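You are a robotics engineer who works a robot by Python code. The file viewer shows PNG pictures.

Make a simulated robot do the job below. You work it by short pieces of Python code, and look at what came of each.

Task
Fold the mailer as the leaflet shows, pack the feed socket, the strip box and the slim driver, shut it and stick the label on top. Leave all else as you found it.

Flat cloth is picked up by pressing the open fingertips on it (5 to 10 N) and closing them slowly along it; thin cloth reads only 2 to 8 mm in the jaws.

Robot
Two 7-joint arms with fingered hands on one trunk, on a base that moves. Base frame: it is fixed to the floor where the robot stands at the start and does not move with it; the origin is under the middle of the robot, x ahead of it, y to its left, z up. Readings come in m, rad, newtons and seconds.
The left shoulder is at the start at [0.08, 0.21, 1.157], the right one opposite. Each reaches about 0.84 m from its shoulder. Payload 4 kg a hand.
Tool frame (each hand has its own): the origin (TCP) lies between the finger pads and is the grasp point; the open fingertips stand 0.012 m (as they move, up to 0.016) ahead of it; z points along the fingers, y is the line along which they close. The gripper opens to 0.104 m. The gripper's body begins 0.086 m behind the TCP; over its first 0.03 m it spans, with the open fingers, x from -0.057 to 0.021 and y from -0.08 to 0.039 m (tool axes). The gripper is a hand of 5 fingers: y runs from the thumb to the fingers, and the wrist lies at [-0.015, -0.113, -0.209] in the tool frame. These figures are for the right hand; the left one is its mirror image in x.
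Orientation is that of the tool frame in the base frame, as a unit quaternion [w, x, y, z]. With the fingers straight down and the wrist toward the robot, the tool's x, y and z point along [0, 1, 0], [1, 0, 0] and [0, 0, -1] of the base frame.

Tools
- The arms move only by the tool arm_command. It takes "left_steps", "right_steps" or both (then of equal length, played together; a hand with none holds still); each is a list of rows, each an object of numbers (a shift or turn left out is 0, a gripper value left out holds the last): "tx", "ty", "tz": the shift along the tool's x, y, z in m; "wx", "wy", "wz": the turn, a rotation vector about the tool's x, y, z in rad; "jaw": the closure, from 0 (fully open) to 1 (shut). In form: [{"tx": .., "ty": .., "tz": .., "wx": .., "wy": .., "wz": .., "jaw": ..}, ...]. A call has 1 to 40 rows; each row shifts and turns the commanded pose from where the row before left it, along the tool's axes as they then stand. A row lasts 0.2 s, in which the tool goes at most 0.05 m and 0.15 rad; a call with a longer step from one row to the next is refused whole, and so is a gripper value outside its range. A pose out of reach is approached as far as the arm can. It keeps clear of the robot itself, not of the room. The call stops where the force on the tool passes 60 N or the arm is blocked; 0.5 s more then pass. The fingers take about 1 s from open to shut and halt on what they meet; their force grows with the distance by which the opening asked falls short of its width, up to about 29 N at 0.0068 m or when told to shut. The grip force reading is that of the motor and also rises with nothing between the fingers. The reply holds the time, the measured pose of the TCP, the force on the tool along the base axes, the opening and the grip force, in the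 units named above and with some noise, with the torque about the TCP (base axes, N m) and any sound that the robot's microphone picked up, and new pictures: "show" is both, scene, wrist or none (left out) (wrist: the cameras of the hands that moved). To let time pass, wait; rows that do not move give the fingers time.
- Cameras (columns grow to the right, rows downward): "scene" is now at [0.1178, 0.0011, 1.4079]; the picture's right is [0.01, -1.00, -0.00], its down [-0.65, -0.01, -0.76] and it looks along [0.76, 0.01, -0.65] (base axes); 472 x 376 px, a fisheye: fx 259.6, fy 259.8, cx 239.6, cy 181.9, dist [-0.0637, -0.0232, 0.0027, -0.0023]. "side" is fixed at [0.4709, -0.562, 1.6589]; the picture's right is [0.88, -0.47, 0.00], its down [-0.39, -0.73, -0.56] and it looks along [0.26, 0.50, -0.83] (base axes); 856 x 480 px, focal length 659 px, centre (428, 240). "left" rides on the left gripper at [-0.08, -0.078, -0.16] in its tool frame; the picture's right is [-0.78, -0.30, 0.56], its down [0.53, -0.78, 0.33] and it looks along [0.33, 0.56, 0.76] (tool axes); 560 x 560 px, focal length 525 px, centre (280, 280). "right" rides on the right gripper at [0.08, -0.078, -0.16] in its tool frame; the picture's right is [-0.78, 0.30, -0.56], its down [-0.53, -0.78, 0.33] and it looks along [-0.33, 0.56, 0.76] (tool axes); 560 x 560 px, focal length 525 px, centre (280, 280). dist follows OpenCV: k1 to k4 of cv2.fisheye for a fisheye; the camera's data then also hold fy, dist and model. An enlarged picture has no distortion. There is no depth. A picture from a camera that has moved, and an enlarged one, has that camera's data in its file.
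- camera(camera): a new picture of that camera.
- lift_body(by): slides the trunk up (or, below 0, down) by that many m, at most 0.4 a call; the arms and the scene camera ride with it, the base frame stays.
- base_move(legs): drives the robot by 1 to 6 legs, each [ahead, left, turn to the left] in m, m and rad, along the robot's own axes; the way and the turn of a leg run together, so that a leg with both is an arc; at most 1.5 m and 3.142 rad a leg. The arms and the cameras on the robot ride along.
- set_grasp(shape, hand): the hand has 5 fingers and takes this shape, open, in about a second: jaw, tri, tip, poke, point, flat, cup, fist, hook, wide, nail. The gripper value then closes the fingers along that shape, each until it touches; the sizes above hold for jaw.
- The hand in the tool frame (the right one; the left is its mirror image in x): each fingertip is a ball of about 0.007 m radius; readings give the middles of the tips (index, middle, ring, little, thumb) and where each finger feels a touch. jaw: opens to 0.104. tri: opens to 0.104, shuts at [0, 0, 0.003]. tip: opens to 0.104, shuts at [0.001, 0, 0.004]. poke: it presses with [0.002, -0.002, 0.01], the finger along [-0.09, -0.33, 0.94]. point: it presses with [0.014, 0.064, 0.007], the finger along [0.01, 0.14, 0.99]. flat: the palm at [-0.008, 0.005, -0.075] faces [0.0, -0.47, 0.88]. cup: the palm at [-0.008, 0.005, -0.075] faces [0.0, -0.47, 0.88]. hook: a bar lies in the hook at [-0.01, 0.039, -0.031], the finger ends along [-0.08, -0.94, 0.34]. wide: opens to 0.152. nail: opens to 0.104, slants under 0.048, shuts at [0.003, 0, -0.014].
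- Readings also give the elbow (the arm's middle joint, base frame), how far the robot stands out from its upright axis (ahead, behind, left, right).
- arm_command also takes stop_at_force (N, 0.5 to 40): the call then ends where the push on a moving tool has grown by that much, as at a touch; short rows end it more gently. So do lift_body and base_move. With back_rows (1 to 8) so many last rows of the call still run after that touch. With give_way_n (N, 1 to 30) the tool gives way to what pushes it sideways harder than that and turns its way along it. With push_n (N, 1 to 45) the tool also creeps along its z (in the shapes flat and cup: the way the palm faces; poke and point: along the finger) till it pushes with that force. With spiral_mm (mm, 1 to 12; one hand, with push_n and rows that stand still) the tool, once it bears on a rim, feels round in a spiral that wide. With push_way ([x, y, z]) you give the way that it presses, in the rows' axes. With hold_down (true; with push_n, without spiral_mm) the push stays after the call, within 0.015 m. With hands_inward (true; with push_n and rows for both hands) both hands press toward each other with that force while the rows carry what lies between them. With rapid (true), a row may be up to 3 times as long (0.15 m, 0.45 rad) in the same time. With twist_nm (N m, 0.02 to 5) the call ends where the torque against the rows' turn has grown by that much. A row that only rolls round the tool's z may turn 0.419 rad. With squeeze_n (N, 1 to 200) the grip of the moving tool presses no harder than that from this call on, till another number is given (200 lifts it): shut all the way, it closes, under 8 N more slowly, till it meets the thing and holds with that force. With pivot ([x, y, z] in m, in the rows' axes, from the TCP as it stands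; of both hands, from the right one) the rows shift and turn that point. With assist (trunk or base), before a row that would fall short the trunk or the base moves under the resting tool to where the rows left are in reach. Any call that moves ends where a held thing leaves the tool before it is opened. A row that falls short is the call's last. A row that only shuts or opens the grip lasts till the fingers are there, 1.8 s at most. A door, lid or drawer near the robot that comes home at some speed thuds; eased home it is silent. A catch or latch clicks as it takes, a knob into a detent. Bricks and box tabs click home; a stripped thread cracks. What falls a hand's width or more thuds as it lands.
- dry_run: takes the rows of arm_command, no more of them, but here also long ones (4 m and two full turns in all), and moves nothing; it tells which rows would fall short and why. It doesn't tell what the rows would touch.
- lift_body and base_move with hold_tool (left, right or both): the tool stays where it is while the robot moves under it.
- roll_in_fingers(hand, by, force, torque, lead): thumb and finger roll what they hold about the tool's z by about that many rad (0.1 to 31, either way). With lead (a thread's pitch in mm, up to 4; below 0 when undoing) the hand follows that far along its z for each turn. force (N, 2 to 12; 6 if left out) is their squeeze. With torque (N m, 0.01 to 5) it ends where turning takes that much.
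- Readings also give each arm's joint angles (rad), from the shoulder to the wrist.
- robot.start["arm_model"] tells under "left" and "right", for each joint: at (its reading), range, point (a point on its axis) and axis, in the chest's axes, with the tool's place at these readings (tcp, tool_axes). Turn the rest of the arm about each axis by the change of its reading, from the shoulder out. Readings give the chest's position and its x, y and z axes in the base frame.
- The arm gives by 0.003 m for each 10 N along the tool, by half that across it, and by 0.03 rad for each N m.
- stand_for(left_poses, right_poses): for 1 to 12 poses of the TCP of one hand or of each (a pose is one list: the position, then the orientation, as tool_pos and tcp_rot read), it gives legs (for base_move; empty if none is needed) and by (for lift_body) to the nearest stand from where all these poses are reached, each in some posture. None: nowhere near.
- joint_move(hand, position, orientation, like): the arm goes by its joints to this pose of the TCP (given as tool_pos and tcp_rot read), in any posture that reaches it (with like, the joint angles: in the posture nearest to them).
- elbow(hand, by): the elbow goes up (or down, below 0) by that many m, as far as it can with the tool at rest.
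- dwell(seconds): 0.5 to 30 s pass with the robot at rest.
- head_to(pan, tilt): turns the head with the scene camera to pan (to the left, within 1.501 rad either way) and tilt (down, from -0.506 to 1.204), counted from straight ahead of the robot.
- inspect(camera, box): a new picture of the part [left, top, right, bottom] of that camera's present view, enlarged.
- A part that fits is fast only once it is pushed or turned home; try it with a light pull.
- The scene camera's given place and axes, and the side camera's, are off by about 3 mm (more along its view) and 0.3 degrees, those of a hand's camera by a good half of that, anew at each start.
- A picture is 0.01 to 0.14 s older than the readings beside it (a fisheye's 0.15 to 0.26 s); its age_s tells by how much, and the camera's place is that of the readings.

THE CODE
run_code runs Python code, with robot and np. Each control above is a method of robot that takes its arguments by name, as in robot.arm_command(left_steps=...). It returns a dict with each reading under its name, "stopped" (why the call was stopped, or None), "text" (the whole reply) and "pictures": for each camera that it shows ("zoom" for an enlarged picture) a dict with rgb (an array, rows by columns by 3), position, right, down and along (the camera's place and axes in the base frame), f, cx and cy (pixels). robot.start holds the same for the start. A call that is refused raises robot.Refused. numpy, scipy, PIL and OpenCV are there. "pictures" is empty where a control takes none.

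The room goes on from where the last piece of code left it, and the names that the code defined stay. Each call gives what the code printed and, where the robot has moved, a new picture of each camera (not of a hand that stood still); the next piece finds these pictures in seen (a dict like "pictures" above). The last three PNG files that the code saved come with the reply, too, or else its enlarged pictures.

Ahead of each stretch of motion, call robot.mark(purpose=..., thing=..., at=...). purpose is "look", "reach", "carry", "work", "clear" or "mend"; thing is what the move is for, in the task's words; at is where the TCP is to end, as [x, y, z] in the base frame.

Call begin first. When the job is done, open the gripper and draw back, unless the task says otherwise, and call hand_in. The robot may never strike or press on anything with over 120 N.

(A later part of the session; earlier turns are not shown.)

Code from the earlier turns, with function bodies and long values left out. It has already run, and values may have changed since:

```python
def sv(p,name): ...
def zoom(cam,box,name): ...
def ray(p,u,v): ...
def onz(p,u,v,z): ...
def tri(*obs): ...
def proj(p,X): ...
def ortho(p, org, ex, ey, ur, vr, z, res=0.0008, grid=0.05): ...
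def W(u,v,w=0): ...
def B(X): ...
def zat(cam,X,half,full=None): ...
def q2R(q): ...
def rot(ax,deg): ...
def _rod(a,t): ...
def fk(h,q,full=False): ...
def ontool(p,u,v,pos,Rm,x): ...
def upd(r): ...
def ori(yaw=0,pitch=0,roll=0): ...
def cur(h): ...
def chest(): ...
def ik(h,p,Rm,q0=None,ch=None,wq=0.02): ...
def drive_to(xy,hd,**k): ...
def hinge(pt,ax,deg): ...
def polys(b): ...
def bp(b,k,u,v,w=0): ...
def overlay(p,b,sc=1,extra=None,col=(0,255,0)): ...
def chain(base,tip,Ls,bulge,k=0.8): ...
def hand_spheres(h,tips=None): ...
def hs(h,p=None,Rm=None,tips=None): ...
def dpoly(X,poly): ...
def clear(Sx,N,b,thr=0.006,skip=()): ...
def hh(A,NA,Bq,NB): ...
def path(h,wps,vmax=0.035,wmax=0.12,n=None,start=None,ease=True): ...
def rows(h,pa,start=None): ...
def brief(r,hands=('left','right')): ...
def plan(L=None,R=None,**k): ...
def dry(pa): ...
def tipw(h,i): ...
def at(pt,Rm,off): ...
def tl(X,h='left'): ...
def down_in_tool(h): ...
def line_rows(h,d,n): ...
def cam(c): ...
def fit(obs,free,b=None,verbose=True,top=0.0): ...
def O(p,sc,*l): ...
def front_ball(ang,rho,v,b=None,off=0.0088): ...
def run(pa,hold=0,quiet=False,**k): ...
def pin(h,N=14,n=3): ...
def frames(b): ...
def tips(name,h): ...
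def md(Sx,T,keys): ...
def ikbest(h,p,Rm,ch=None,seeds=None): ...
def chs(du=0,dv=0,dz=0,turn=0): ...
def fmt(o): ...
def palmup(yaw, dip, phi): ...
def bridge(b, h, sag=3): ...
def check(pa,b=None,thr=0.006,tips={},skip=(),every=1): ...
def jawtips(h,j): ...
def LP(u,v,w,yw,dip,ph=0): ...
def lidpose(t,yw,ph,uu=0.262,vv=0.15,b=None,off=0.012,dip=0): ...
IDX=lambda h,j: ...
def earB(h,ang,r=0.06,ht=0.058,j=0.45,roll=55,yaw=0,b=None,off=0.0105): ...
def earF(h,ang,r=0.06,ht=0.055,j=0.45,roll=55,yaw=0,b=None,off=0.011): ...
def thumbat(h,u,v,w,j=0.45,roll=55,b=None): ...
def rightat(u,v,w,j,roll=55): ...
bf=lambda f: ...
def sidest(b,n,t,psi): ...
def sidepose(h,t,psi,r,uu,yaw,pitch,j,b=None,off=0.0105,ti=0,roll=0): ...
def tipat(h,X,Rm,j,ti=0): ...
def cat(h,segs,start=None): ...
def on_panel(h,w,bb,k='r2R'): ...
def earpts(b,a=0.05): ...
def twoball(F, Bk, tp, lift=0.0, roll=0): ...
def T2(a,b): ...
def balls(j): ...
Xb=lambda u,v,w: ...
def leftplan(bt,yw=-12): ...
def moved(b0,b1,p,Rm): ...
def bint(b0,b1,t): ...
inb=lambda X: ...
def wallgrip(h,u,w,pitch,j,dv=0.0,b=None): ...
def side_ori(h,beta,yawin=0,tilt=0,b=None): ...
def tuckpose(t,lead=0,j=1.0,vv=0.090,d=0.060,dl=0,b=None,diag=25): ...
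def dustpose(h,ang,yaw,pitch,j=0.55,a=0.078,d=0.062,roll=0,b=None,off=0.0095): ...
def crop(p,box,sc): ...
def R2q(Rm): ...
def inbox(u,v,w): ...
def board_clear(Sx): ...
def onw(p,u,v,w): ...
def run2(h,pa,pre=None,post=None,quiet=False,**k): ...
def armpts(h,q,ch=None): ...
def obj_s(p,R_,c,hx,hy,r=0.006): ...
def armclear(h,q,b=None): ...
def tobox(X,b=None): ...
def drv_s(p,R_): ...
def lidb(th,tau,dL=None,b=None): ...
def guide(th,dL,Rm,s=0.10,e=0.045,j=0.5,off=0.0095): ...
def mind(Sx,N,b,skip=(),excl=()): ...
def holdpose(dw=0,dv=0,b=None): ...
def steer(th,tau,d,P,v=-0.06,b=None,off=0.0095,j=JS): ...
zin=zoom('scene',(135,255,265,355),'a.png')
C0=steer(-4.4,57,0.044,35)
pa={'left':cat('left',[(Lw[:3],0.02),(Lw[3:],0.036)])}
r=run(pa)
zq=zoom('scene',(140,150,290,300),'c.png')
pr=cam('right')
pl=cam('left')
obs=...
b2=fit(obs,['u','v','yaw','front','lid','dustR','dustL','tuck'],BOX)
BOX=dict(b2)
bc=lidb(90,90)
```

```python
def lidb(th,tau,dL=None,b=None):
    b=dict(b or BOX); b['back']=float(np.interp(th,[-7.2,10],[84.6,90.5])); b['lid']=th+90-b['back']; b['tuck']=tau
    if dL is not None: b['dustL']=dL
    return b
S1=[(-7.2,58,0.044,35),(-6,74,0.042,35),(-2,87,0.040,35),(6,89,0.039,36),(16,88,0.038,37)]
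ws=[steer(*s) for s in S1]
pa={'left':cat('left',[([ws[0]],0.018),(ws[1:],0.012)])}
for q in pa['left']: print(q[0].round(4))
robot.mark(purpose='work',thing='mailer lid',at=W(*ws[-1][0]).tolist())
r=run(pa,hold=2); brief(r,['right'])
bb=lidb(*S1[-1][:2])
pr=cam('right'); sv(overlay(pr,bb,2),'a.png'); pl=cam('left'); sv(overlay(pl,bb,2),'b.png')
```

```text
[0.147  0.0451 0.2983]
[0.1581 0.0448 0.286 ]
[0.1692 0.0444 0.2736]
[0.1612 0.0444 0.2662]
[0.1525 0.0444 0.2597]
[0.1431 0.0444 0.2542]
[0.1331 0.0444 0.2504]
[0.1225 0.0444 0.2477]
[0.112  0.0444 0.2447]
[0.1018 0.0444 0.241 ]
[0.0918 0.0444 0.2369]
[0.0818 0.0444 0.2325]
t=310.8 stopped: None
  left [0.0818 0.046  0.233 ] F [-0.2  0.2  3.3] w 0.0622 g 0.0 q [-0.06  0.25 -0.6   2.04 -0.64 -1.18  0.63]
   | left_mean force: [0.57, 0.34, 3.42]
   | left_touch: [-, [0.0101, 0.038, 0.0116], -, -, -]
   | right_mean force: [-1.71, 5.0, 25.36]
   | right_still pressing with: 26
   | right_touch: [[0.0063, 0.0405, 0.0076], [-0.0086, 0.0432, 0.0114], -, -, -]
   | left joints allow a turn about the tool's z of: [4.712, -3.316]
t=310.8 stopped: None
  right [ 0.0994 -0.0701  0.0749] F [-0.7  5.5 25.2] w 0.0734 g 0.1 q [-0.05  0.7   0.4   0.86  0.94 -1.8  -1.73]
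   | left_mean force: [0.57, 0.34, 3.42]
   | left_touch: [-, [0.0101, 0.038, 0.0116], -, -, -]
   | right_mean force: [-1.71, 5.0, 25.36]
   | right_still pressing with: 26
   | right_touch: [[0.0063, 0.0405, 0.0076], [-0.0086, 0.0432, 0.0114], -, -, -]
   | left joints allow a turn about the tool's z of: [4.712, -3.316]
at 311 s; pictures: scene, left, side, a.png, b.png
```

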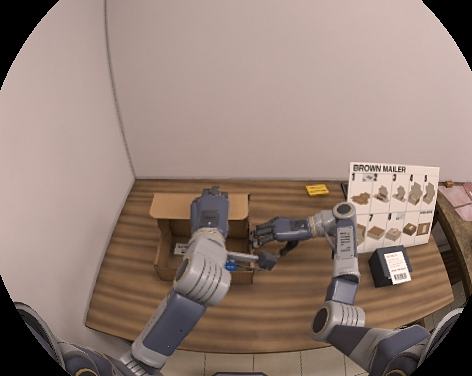

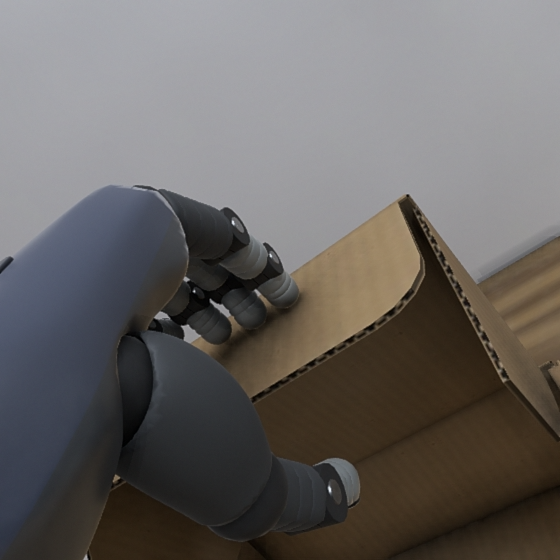

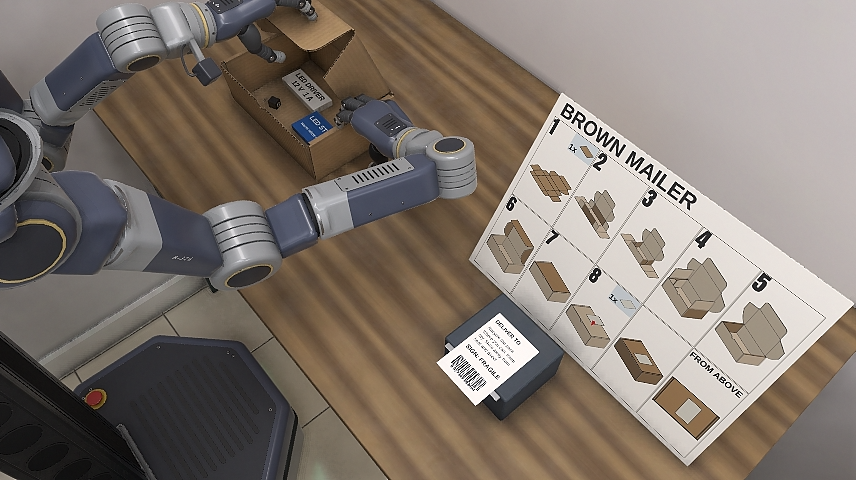

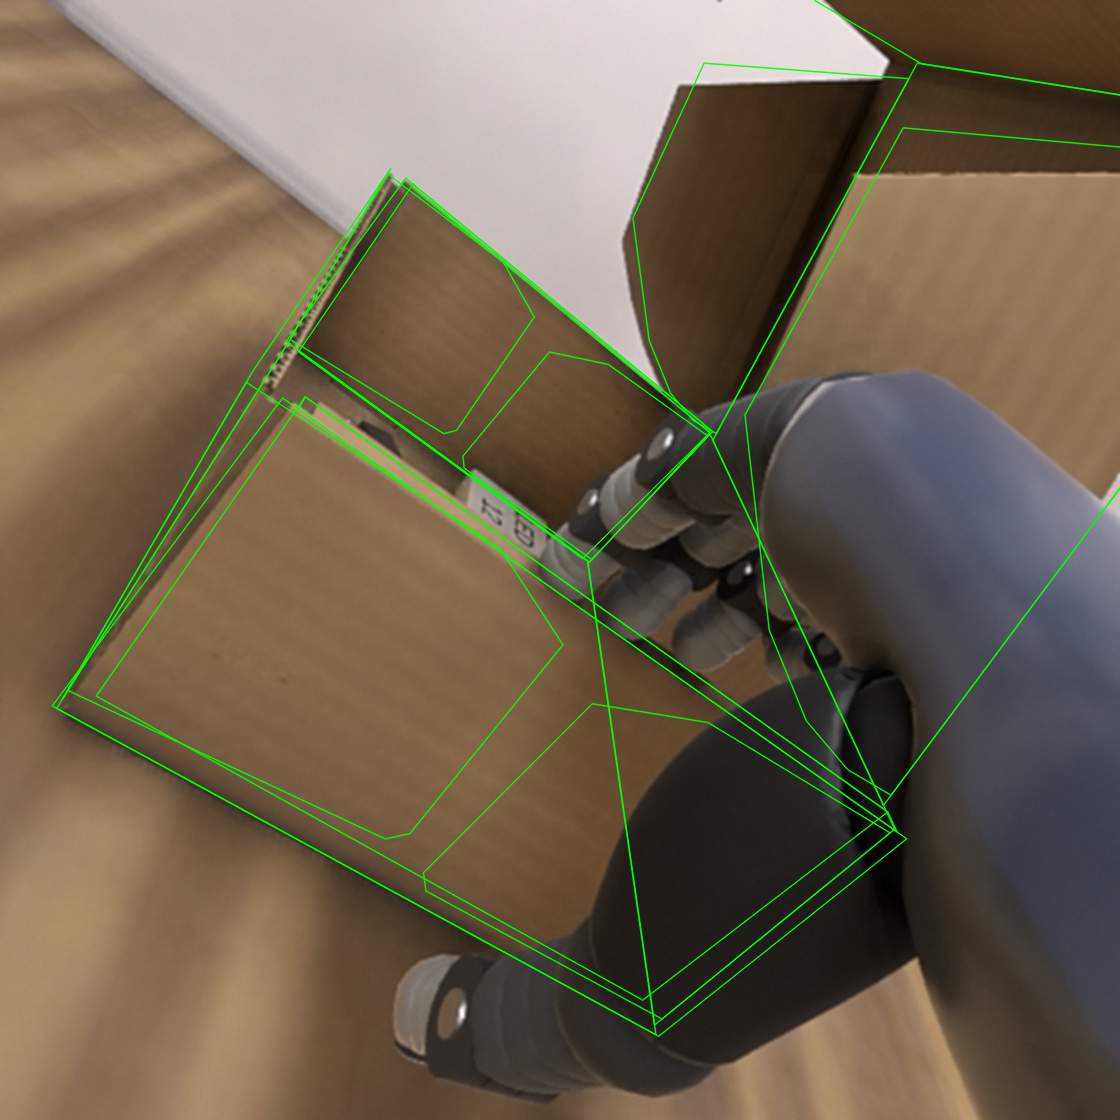

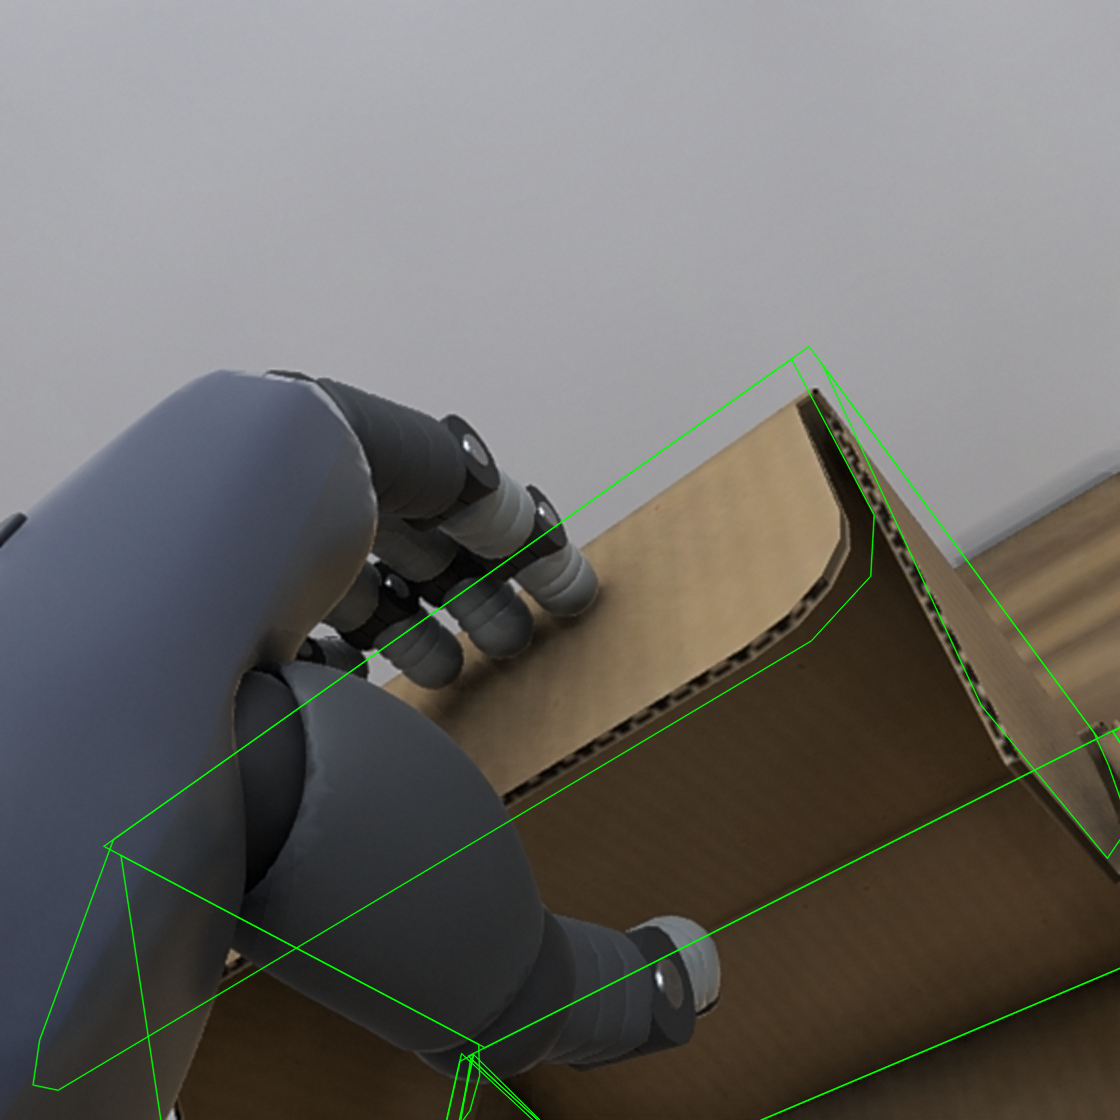

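```python
obs=[(pr,888/2,62/2,'lid',(0.343,0.1225)),(pr,680/2,86/2,'dustL',(0.309,0.2015)),(pr,622/2,243/2,'dustL',(0.248,0.2015)),(pr,853/2,175/2,'dustR',(0.309,-0.2015)),(pr,62/2,712/2,'base',(-0.0875,-0.135,-0.002)),(pr,390/2,174/2,'front',(-0.1745,0.131)),
(pl,815/2,392/2,'lid',(0.343,-0.1225)),(pl,1012/2,765/2,'dustR',(0.309,-0.2015)),(pl,790/2,622/2,'tuck',(0.424,-0.1)),(pl,843/2,558/2,'tuck',(0.418,-0.113)),(pl,1100/2,725/2,'back',(0.1735,-0.131))]
b=fit(obs,['u','v','w','back','lid','tuck'],bb)
print(b['back']+b['lid']-90)
def intuck(X,b): T=frames(b)['tuck']; x=(X-T[:3,3])@T[:3,:3]; return (x-[0.343,0,0]).round(4)
print('middle tip in tuck',intuck(tipw('left',1),b),'index',intuck(tipw('left',0),b))
X,e=tri((pl,1012/2,765/2),(pr,853/2,175/2)); print('dustR corner',tobox(B(X)).round(4),e,tobox(bp(b,'dustR',0.309,-0.2015)).round(4))
sv(overlay(pr,b,2),'a.png'); sv(overlay(pl,b,2),'b.png')
```

```text
{'u': 0.117, 'v': 0.1011, 'w': 0.0007, 'back': 86.6374, 'lid': 24.518, 'tuck': 71.3997} res mm [ 1.5  1.  -0.8  0.3 -0.   0.  -1.6 -0.4 -1.5  0.9  1.4 -0.3  0.8 -1.6 -1.4 -0.2 -3.5  1.9 -1.3  2.   3.3 -2.5]
21.155383076460325
middle tip in tuck [ 0.0324 -0.0436 -0.0082] index [ 0.0324 -0.0613 -0.0087]
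dustR corner [-0.0283 -0.1125  0.1834] [np.float64(0.0008678495781864754), np.float64(0.0008678495781861733)] [-0.0287 -0.1114  0.1835]
at 311 s; pictures: a.png, b.png
```

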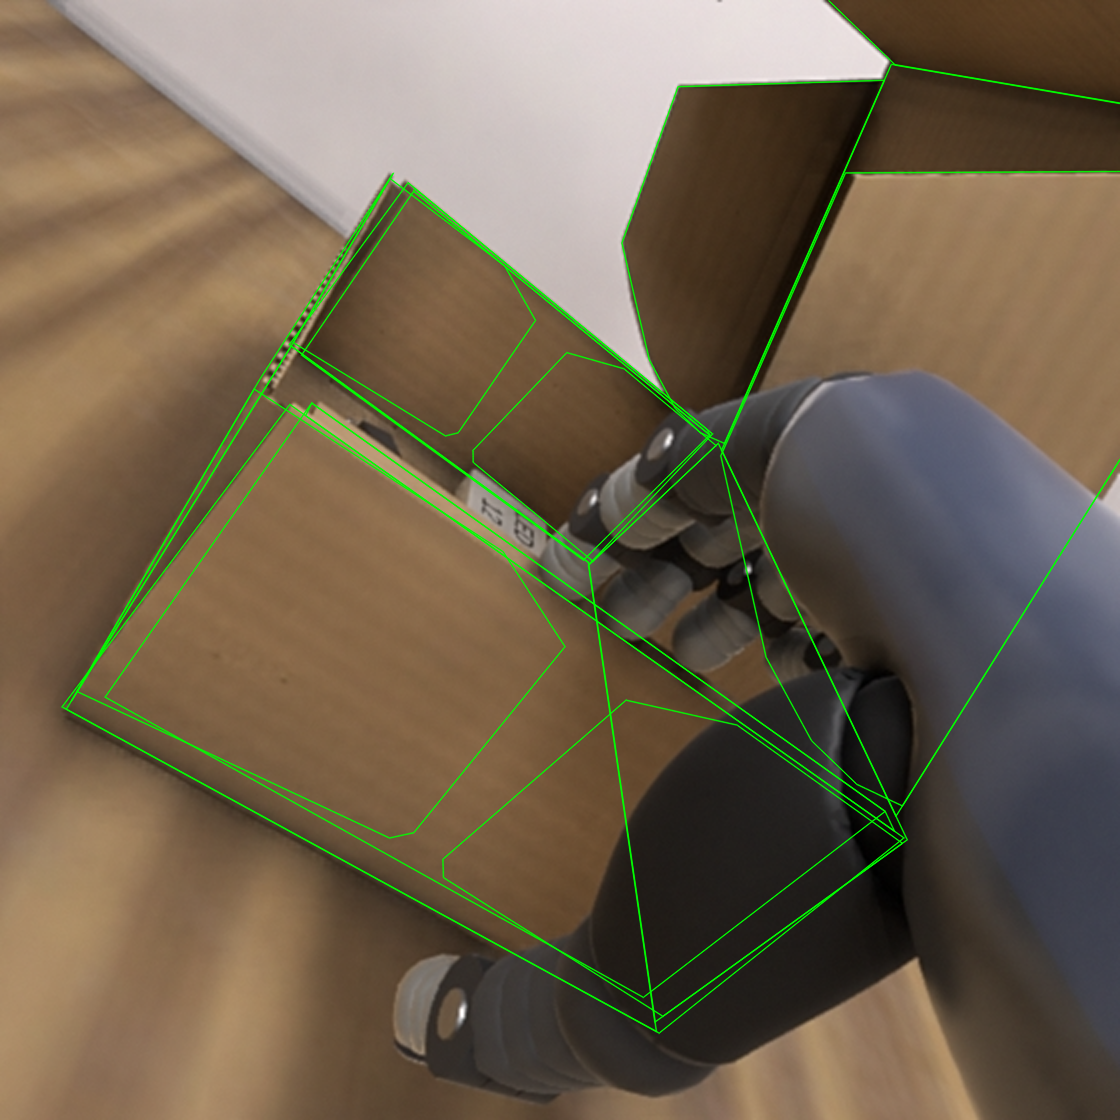

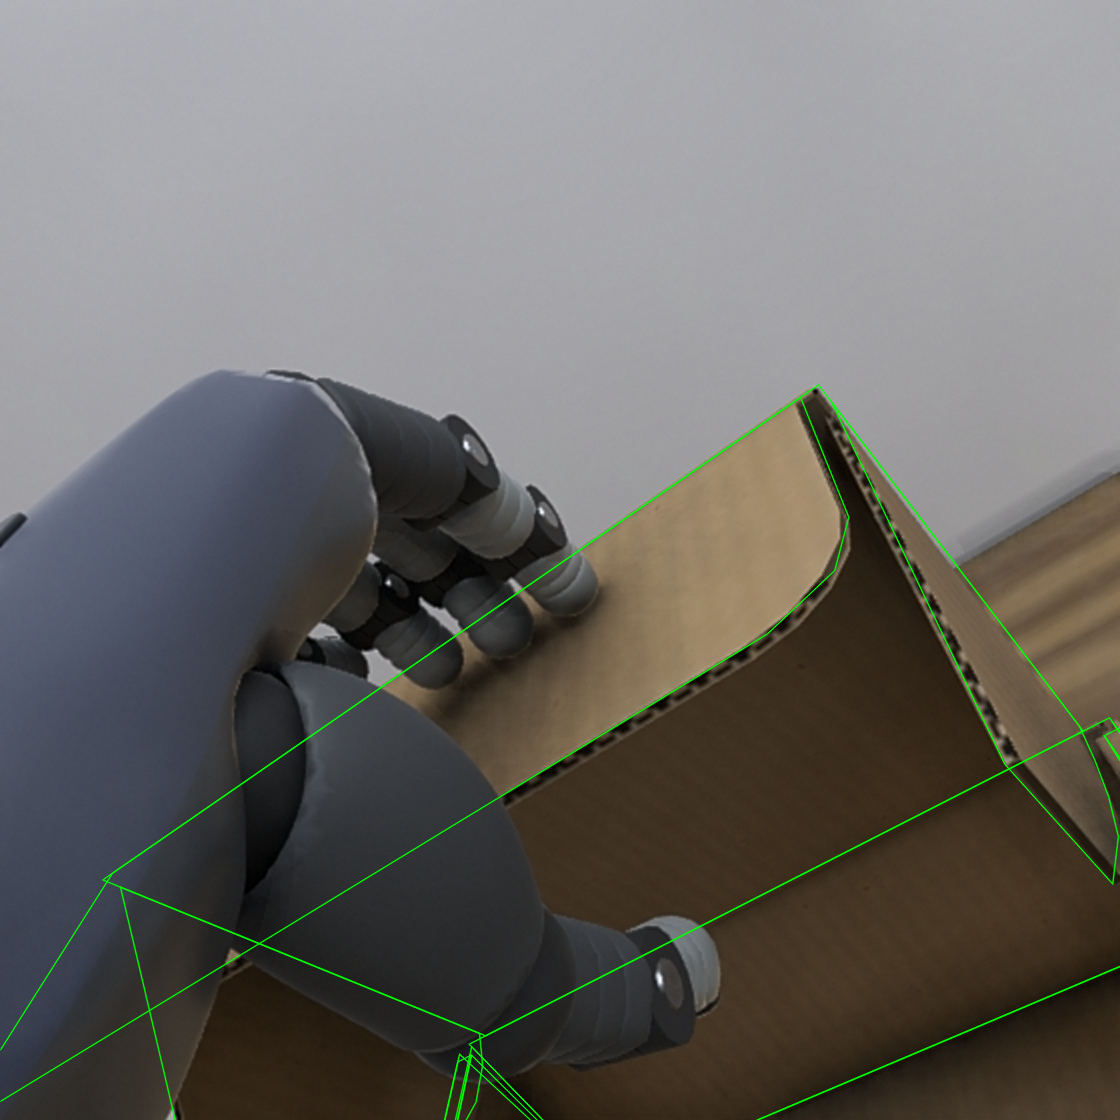

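```python
BOX=dict(b); BK=87.0
def lidb(th,tau,dL=None,b=None):
    b=dict(b or BOX); b['back']=BK; b['lid']=th+90-b['back']; b['tuck']=tau
    return b
S1=[(27,67,0.038,37),(34,66.5,0.048,38),(42,68,0.056,39)]
ws=[steer(*s,v=-0.068,off=0.0075) for s in S1]
pa={'left':cat('left',[(ws,0.011)])}
check(pa,b=lidb(42,68),thr=0.012,skip=('table','base','tuck','lid'),every=3)
r=run(pa,hold=2); brief(r,['right'])
bb=lidb(*S1[-1][:2])
pr=cam('right'); sv(overlay(pr,bb,2),'a.png'); pl=cam('left'); sv(overlay(pl,bb,2),'b.png')
```

```text
0 ('l', [0.072, 0.042, 0.23], []) th3-idx1:105 
3 ('l', [0.045, 0.039, 0.216], []) th3-idx1:109 
6 ('l', [0.021, 0.039, 0.197], []) idx3-idx1:105 
8 ('l', [0.007, 0.039, 0.181], []) idx3-idx1:100 
t=313.1 stopped: None
  left [0.0055 0.0392 0.1797] F [-0.2 -1.4  1.9] w 0.0619 g 0.1 q [-0.12 -0.16 -0.65  2.12 -0.99 -0.96  0.82]
   | left_mean force: [-0.48, -0.69, 1.52]
   | left_touch: [-, [0.0113, 0.0383, 0.0121], -, -, -]
   | right_mean force: [-0.91, 5.79, 25.17]
   | right_still pressing with: 26
   | right_touch: [[0.0055, 0.0411, 0.0078], [-0.009, 0.0432, 0.0113], -, -, -]
   | left joints allow a turn about the tool's z of: [5.585, -3.491]
t=313.1 stopped: None
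  right [ 0.0993 -0.0701  0.0749] F [ 0.7  5.6 25. ] w 0.0735 g 0.0 q [-0.05  0.7   0.4   0.86  0.94 -1.8  -1.73]
   | left_mean force: [-0.48, -0.69, 1.52]
   | left_touch: [-, [0.0113, 0.0383, 0.0121], -, -, -]
   | right_mean force: [-0.91, 5.79, 25.17]
   | right_still pressing with: 26
   | right_touch: [[0.0055, 0.0411, 0.0078], [-0.009, 0.0432, 0.0113], -, -, -]
   | left joints allow a turn about the tool's z of: [5.585, -3.491]
at 313 s; pictures: scene, left, side, a.png, b.png
```

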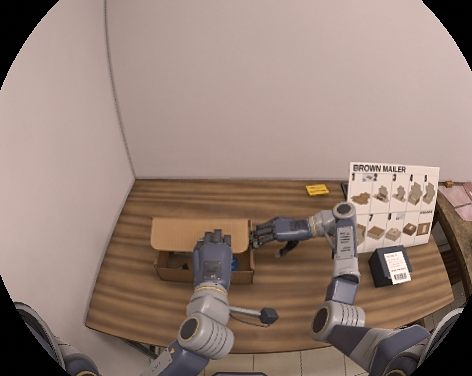

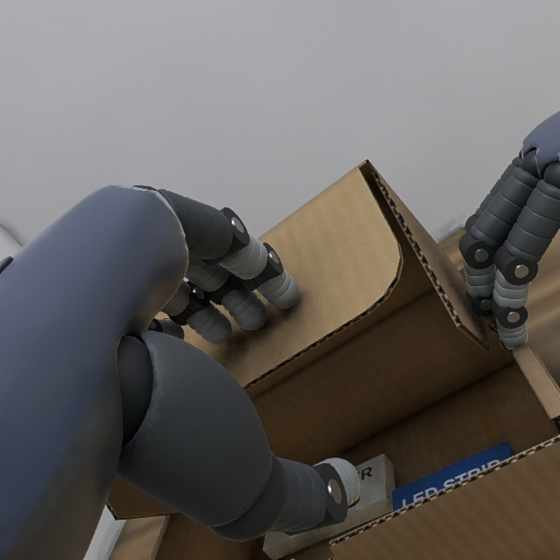

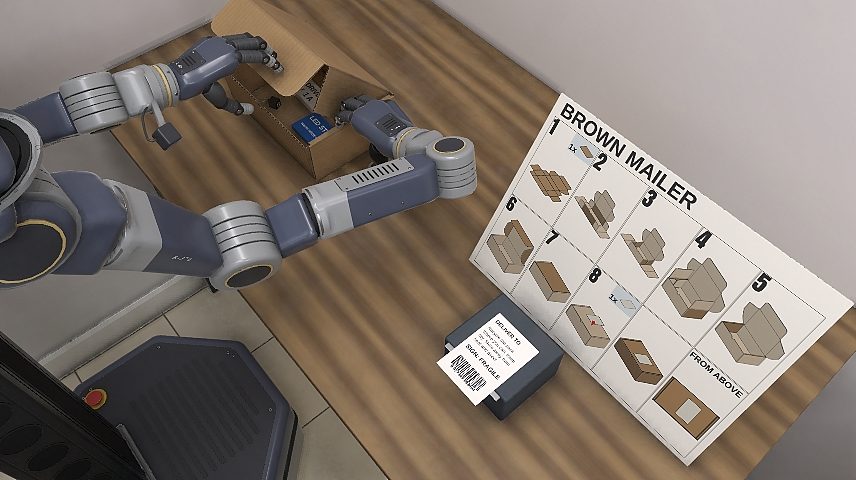

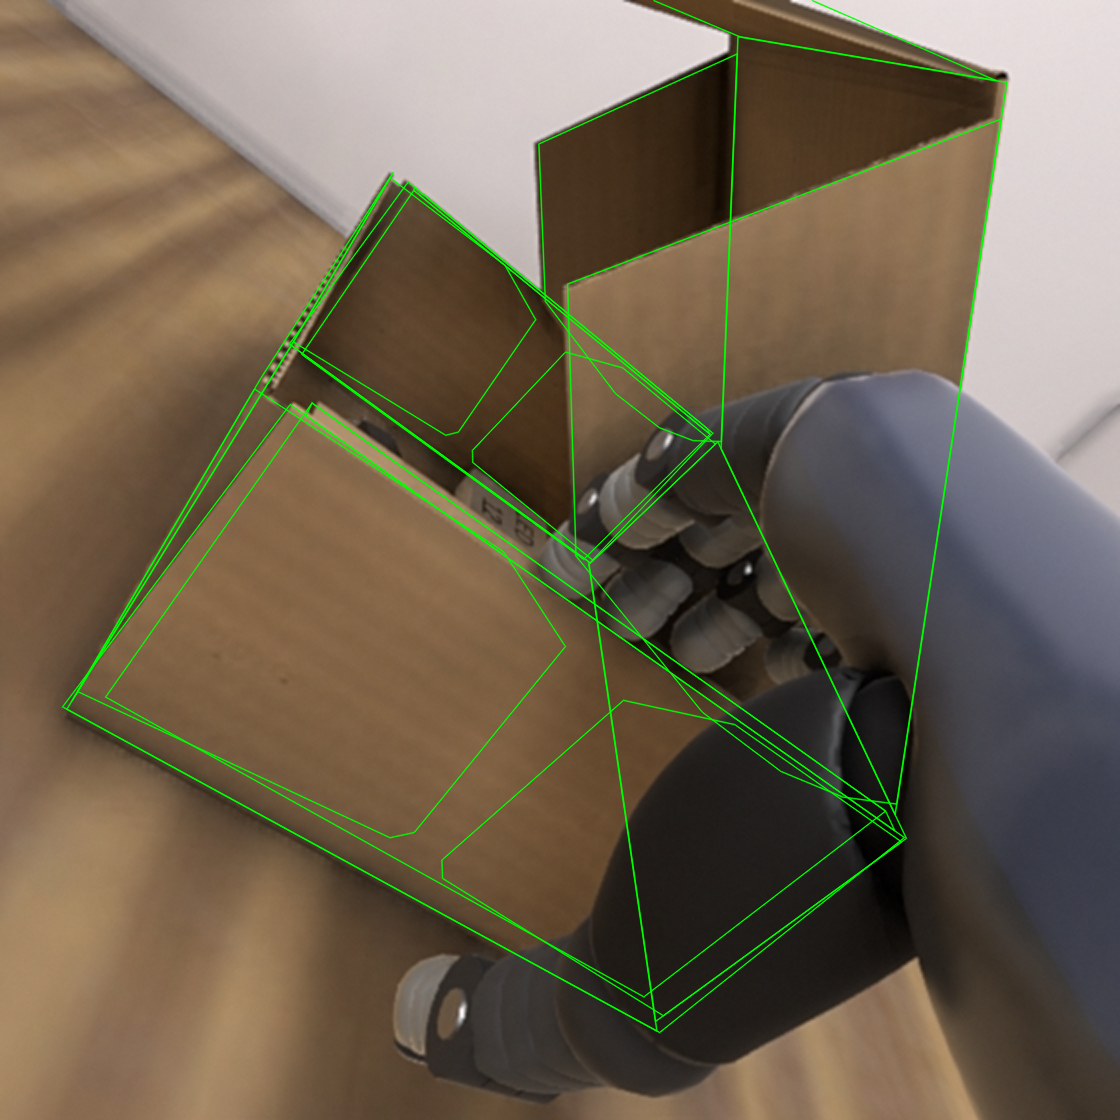

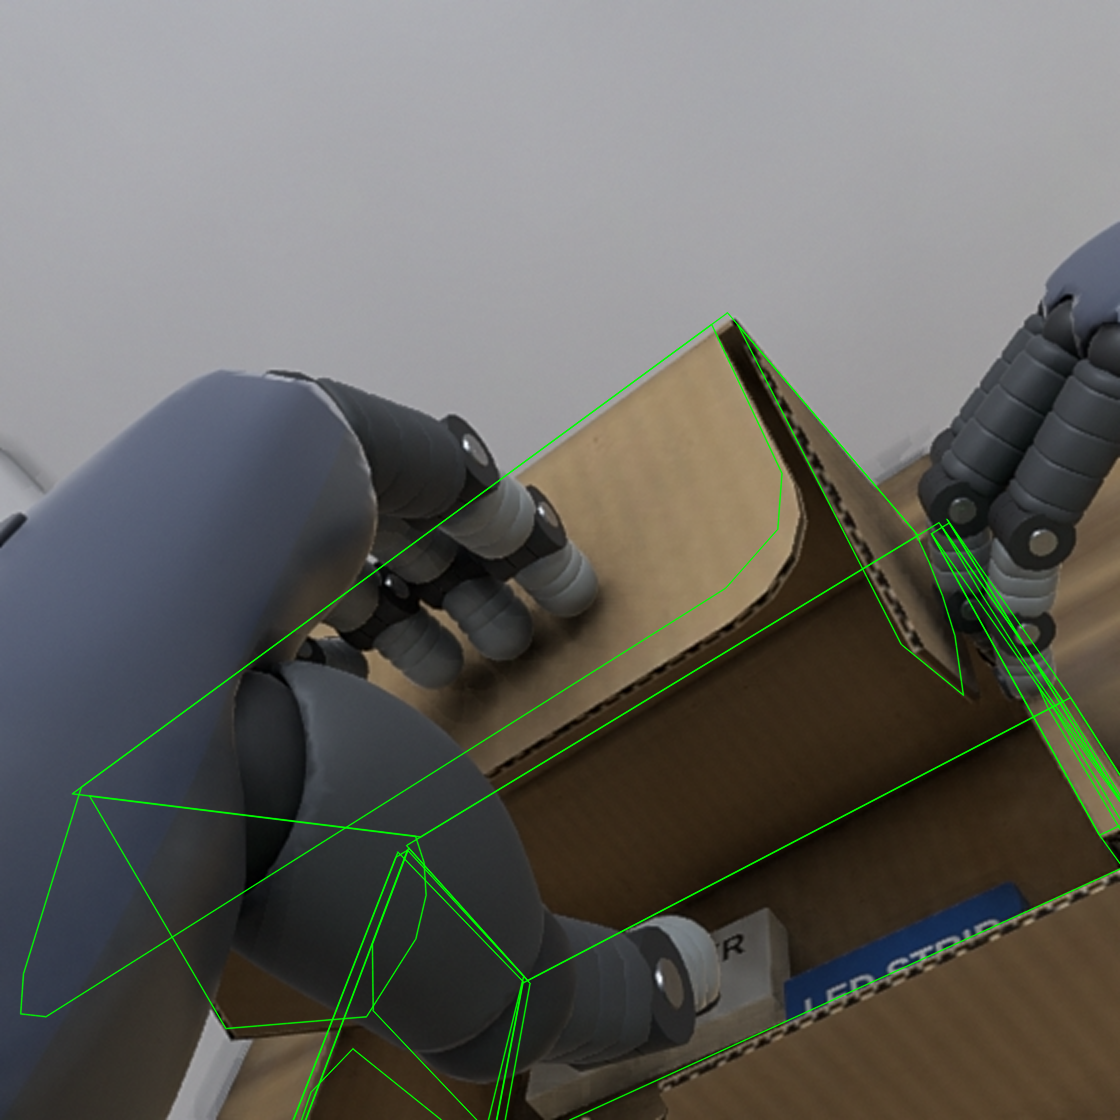

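```python
obs=[(pr,1003/2,78/2,'lid',(0.343,-0.1225)),(pr,732/2,35/2,'lid',(0.343,0.1225)),(pr,535/2,143/2,'dustL',(0.309,0.2015)),(pr,565/2,285/2,'dustR',(0.309,-0.2015)),(pr,62/2,712/2,'base',(-0.0875,-0.135,-0.002)),(pr,390/2,174/2,'front',(-0.1745,0.131)),(pr,268/2,386/2,'front',(-0.1745,-0.131)),
(pl,735/2,320/2,'lid',(0.343,-0.1225)),(pl,908/2,645/2,'dustR',(0.309,-0.2015)),(pl,745/2,620/2,'tuck',(0.424,-0.1)),(pl,796/2,555/2,'tuck',(0.418,-0.113)),(pl,232/2,1038/2,'dustL',(0.309,0.2015)),(pl,1118/2,875/2,'front',(-0.1745,-0.128))]
b=fit(obs,['u','v','w','yaw','front','back','lid','tuck'],bb)
print(b['back']+b['lid']-90)
print('middle tip in tuck',intuck(tipw('left',1),b),'index',intuck(tipw('left',0),b))
BOX=dict(b); BK=b['back']
ft=tobox(bp(b,'front',-0.1745,0)); print('front top',ft,'H',tobox(bp(b,'back',0.1735,0)))
for tau in (94,97,100,103,106):
    for th in np.arange(55,70,0.25):
        t=tobox(bp(lidb(th,tau),'tuck',0.424,0))
        if t[2]<=ft[2]: print(tau,th,t.round(4),'gap',round(t[0]-ft[0]-0.003,4)); break
```

```text
{'u': 0.1174, 'v': 0.1016, 'w': 0.0003, 'yaw': 0.2232, 'front': 84.685, 'back': 87.7027, 'lid': 44.6567, 'tuck': 72.5316} res mm [-1.2  1.1  0.2  0.2 -0.4  0.5 -0.8  0.4 -0.6  1.5  1.  -0.6 -1.1 -0.9 -1.5 -0.4 -1.1  1.3  0.6 -0.9  0.3  0.1 -1.9 -0.9  1.1 -1.8]
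42.359362667023646
middle tip in tuck [ 0.0556 -0.0509 -0.0118] index [ 0.0555 -0.0686 -0.0125]
front top [-0.0947 -0.      0.0876] H [ 0.09   -0.      0.0869]
94 63.75 [-0.0927 -0.      0.0869] gap -0.0011
97 63.25 [-0.0887 -0.      0.087 ] gap 0.0029
100 62.75 [-0.0847 -0.      0.0872] gap 0.0069
103 62.25 [-0.0806 -0.      0.0875] gap 0.011
106 62.0 [-0.0765 -0.      0.0873] gap 0.0151
at 313 s; pictures: none, as the robot has not moved
```

```python
S1=[(48,82,0.0535,42),(54,93,0.0515,45),(59,100,0.050,47)]
ws=[steer(*s,v=-0.069,off=0.009) for s in S1]
pa={'left':cat('left',[(ws,0.011)])}
check(pa,b=lidb(59,100),thr=0.015,skip=('base','tuck','lid'),every=3); dry(pa)
r=run(pa,hold=2); brief(r,['right'])
bb=lidb(*S1[-1][:2])
pr=cam('right'); sv(overlay(pr,bb,2),'a.png'); pl=cam('left'); sv(overlay(pl,bb,2),'b.png')
zz=zoom('right',(110,30,310,230),'c.png')
```

```text
0 ('l', [0.004, 0.039, 0.169], []) idx3-idx1:95 
3 ('l', [0.004, 0.038, 0.138], []) idx3-idx1:84 
6 ('l', [0.007, 0.038, 0.106], []) idx3-idx2:74 
dry: every row is in reach
left fingertips at the last pose, as now bent (base frame): [[0.631, 0.226, 0.912], [0.627, 0.243, 0.912], [0.621, 0.259, 0.916], [0.61, 0.272, 0.925], [0.577, 0.22, 0.857]]
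t=315.0 stopped: None
  left [0.0064 0.0365 0.1064] F [-3.8 -1.   2.4] w 0.0615 g 0.0 q [-0.12 -0.33 -0.56  1.85 -1.58 -0.67  1.44]
   | left_mean force: [-3.35, -0.19, 2.98]
   | left_touch: [[-0.0096, 0.0397, 0.0117], -, -, -, -]
   | right_mean force: [0.07, 5.29, 24.76]
   | right_still pressing with: 26
   | right_touch: [[0.0052, 0.041, 0.0076], [-0.0084, 0.0432, 0.0115], -, -, -]
   | left joints allow a turn about the tool's z of: [0.349, -5.061]
t=315.0 stopped: None
  right [ 0.0993 -0.0703  0.0749] F [ 0.7  4.6 24.8] w 0.0736 g 0.0 q [-0.05  0.7   0.4   0.86  0.94 -1.79 -1.73]
   | left_mean force: [-3.35, -0.19, 2.98]
   | left_touch: [[-0.0096, 0.0397, 0.0117], -, -, -, -]
   | right_mean force: [0.07, 5.29, 24.76]
   | right_still pressing with: 26
   | right_touch: [[0.0052, 0.041, 0.0076], [-0.0084, 0.0432, 0.0115], -, -, -]
   | left joints allow a turn about the tool's z of: [0.349, -5.061]
at 315 s; pictures: scene, left, side, a.png, b.png, c.png
```

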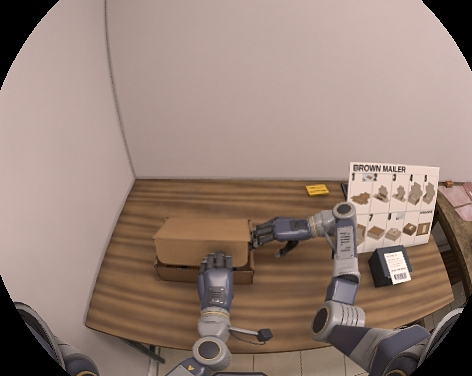

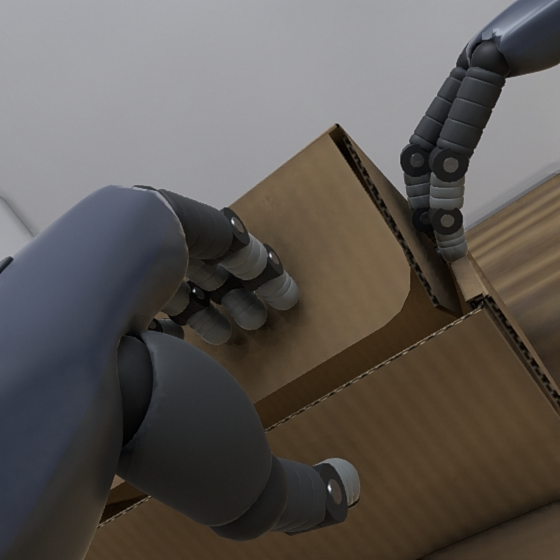

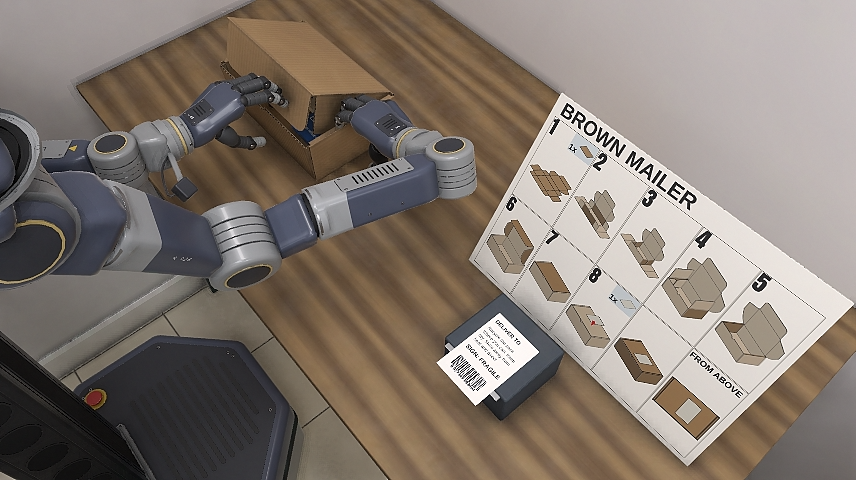

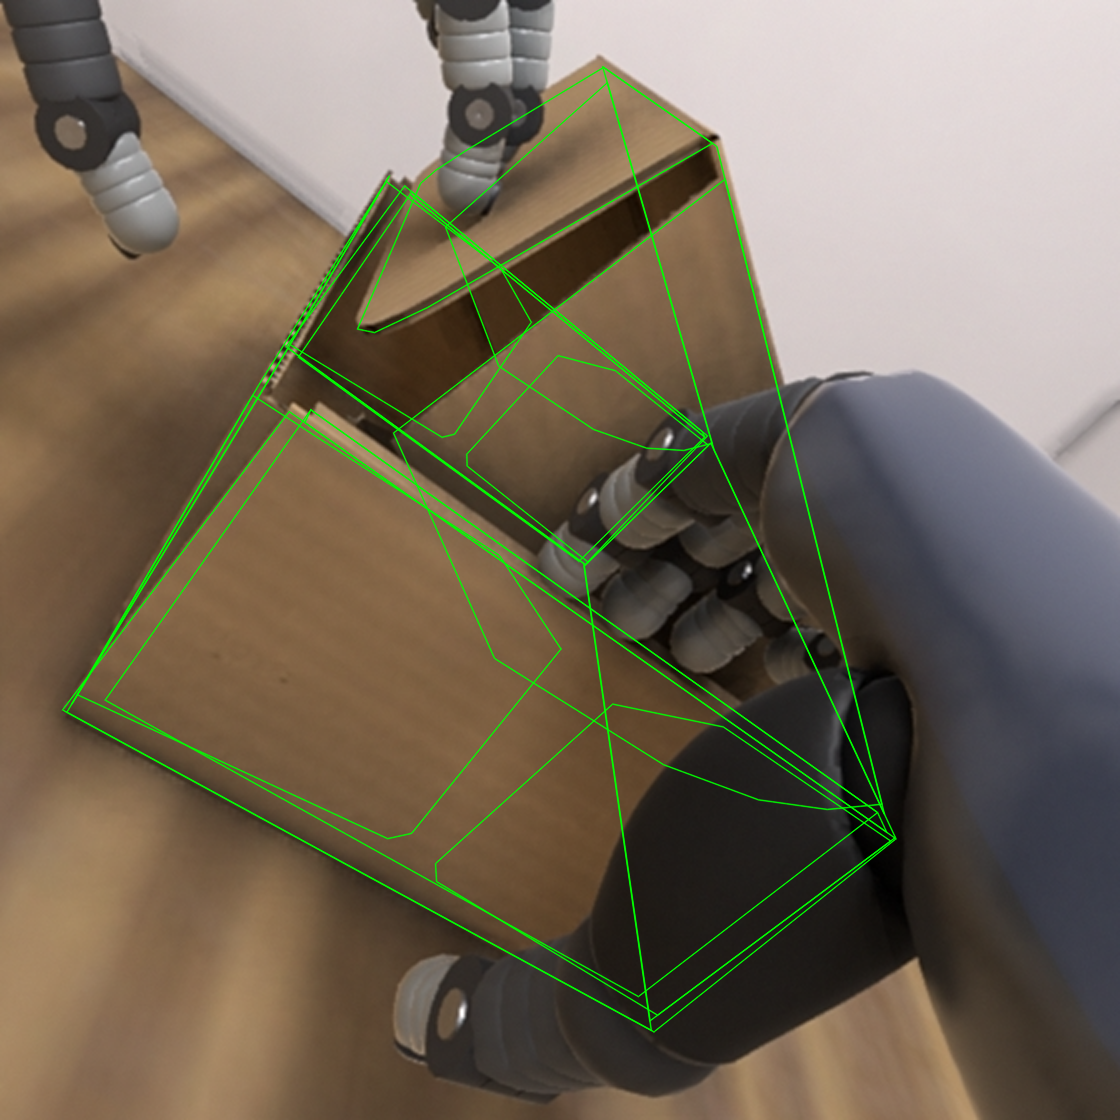

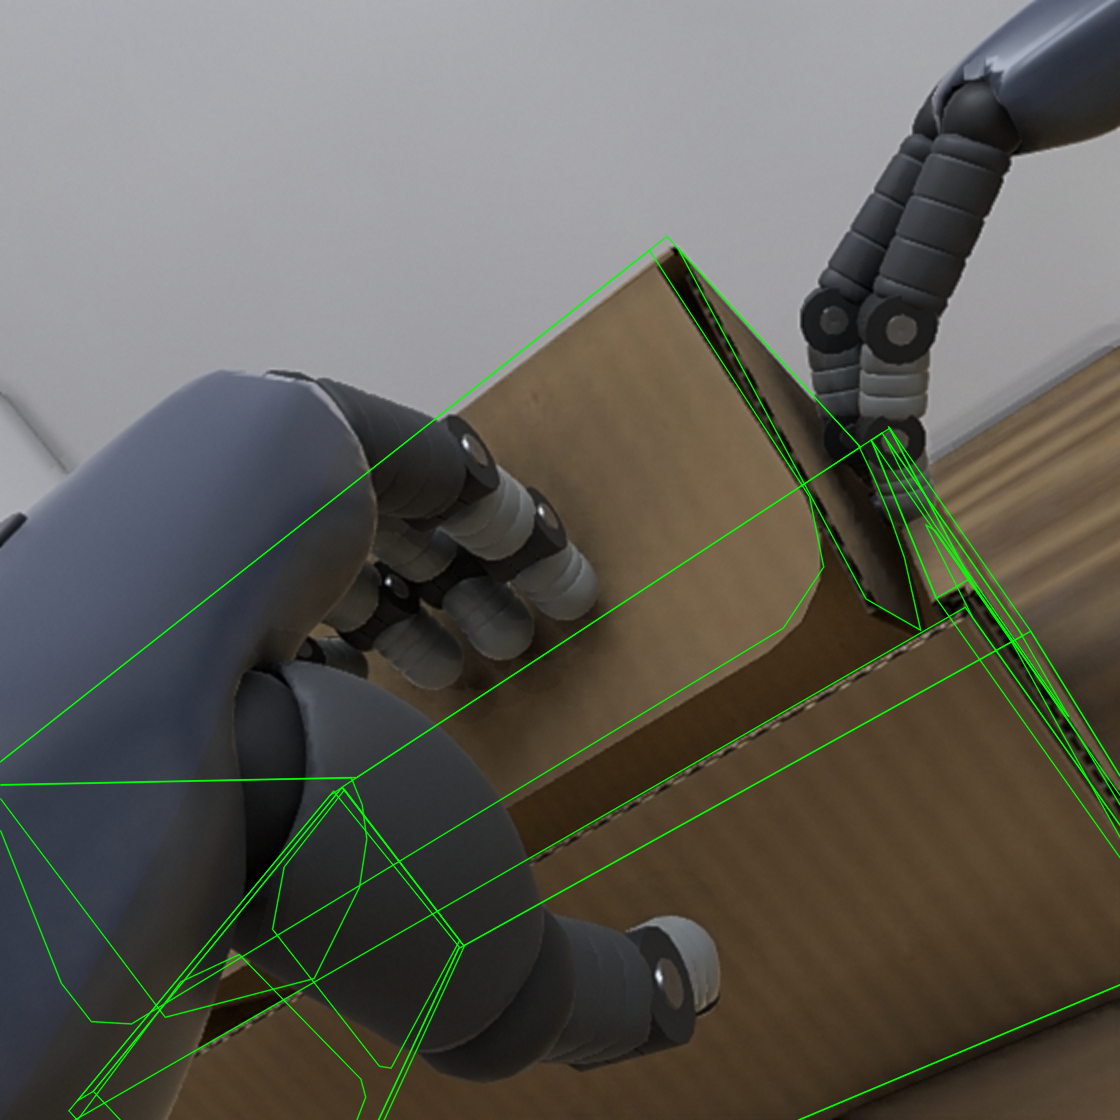

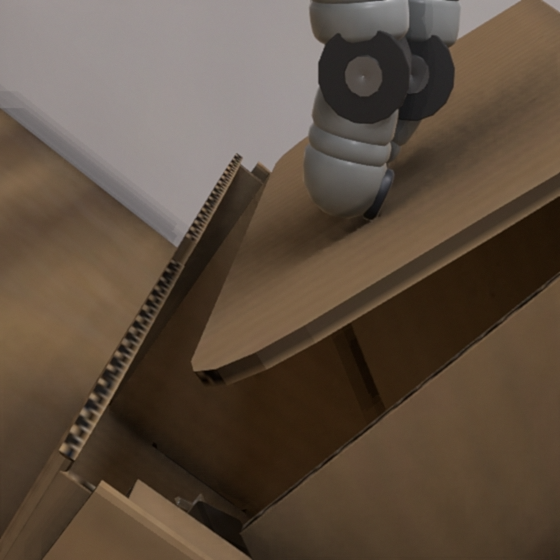

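```python
S1=[(63,100,0.0495,47),(66.5,98.5,0.049,47),(69.5,96.5,0.0485,47)]
ws=[steer(*s,v=-0.069,off=0.009) for s in S1]
pa={'left':cat('left',[(ws,0.008)])}
check(pa,b=lidb(69.5,96.5),thr=0.015,skip=('base','tuck','lid'),every=2)
r=run(pa,hold=2); brief(r,['right'])
bb=lidb(*S1[-1][:2])
pr=cam('right'); sv(overlay(pr,bb,2),'a.png'); pl=cam('left'); sv(overlay(pl,bb,2),'b.png')
zz=zoom('right',(110,50,310,250),'c.png')
```

```text
0 ('l', [0.005, 0.038, 0.099], []) idx3-idx2:74 
2 ('l', [0.001, 0.038, 0.084], []) idx3-idx2:75 
3 ('l', [-0.001, 0.038, 0.077], ['front/mid3:8']) idx3-idx2:77 
t=316.3 stopped: None
  left [-0.0022  0.0383  0.0756] F [-3.7  1.8  1.8] w 0.063 g 0.0 q [-0.16 -0.35 -0.52  1.76 -1.71 -0.67  1.61]
   | left_mean force: [-2.4, 0.02, 1.64]
   | left_touch: [[-0.01, 0.0413, 0.0116], -, -, -, -]
   | right_mean force: [-0.49, 4.65, 24.57]
   | right_still pressing with: 26
   | right_touch: [[0.0055, 0.0413, 0.008], [-0.0088, 0.043, 0.0105], -, -, -]
   | left joints allow a turn about the tool's z of: [0.349, -2.269]
t=316.3 stopped: None
  right [ 0.0994 -0.0705  0.0749] F [ 0.5  3.6 25.2] w 0.0736 g 0.0 q [-0.05  0.7   0.4   0.86  0.94 -1.8  -1.73]
   | left_mean force: [-2.4, 0.02, 1.64]
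   | left_touch: [[-0.01, 0.0413, 0.0116], -, -, -, -]
   | right_mean force: [-0.49, 4.65, 24.57]
   | right_still pressing with: 26
   | right_touch: [[0.0055, 0.0413, 0.008], [-0.0088, 0.043, 0.0105], -, -, -]
   | left joints allow a turn about the tool's z of: [0.349, -2.269]
at 316 s; pictures: scene, left, side, a.png, b.png, c.png
```

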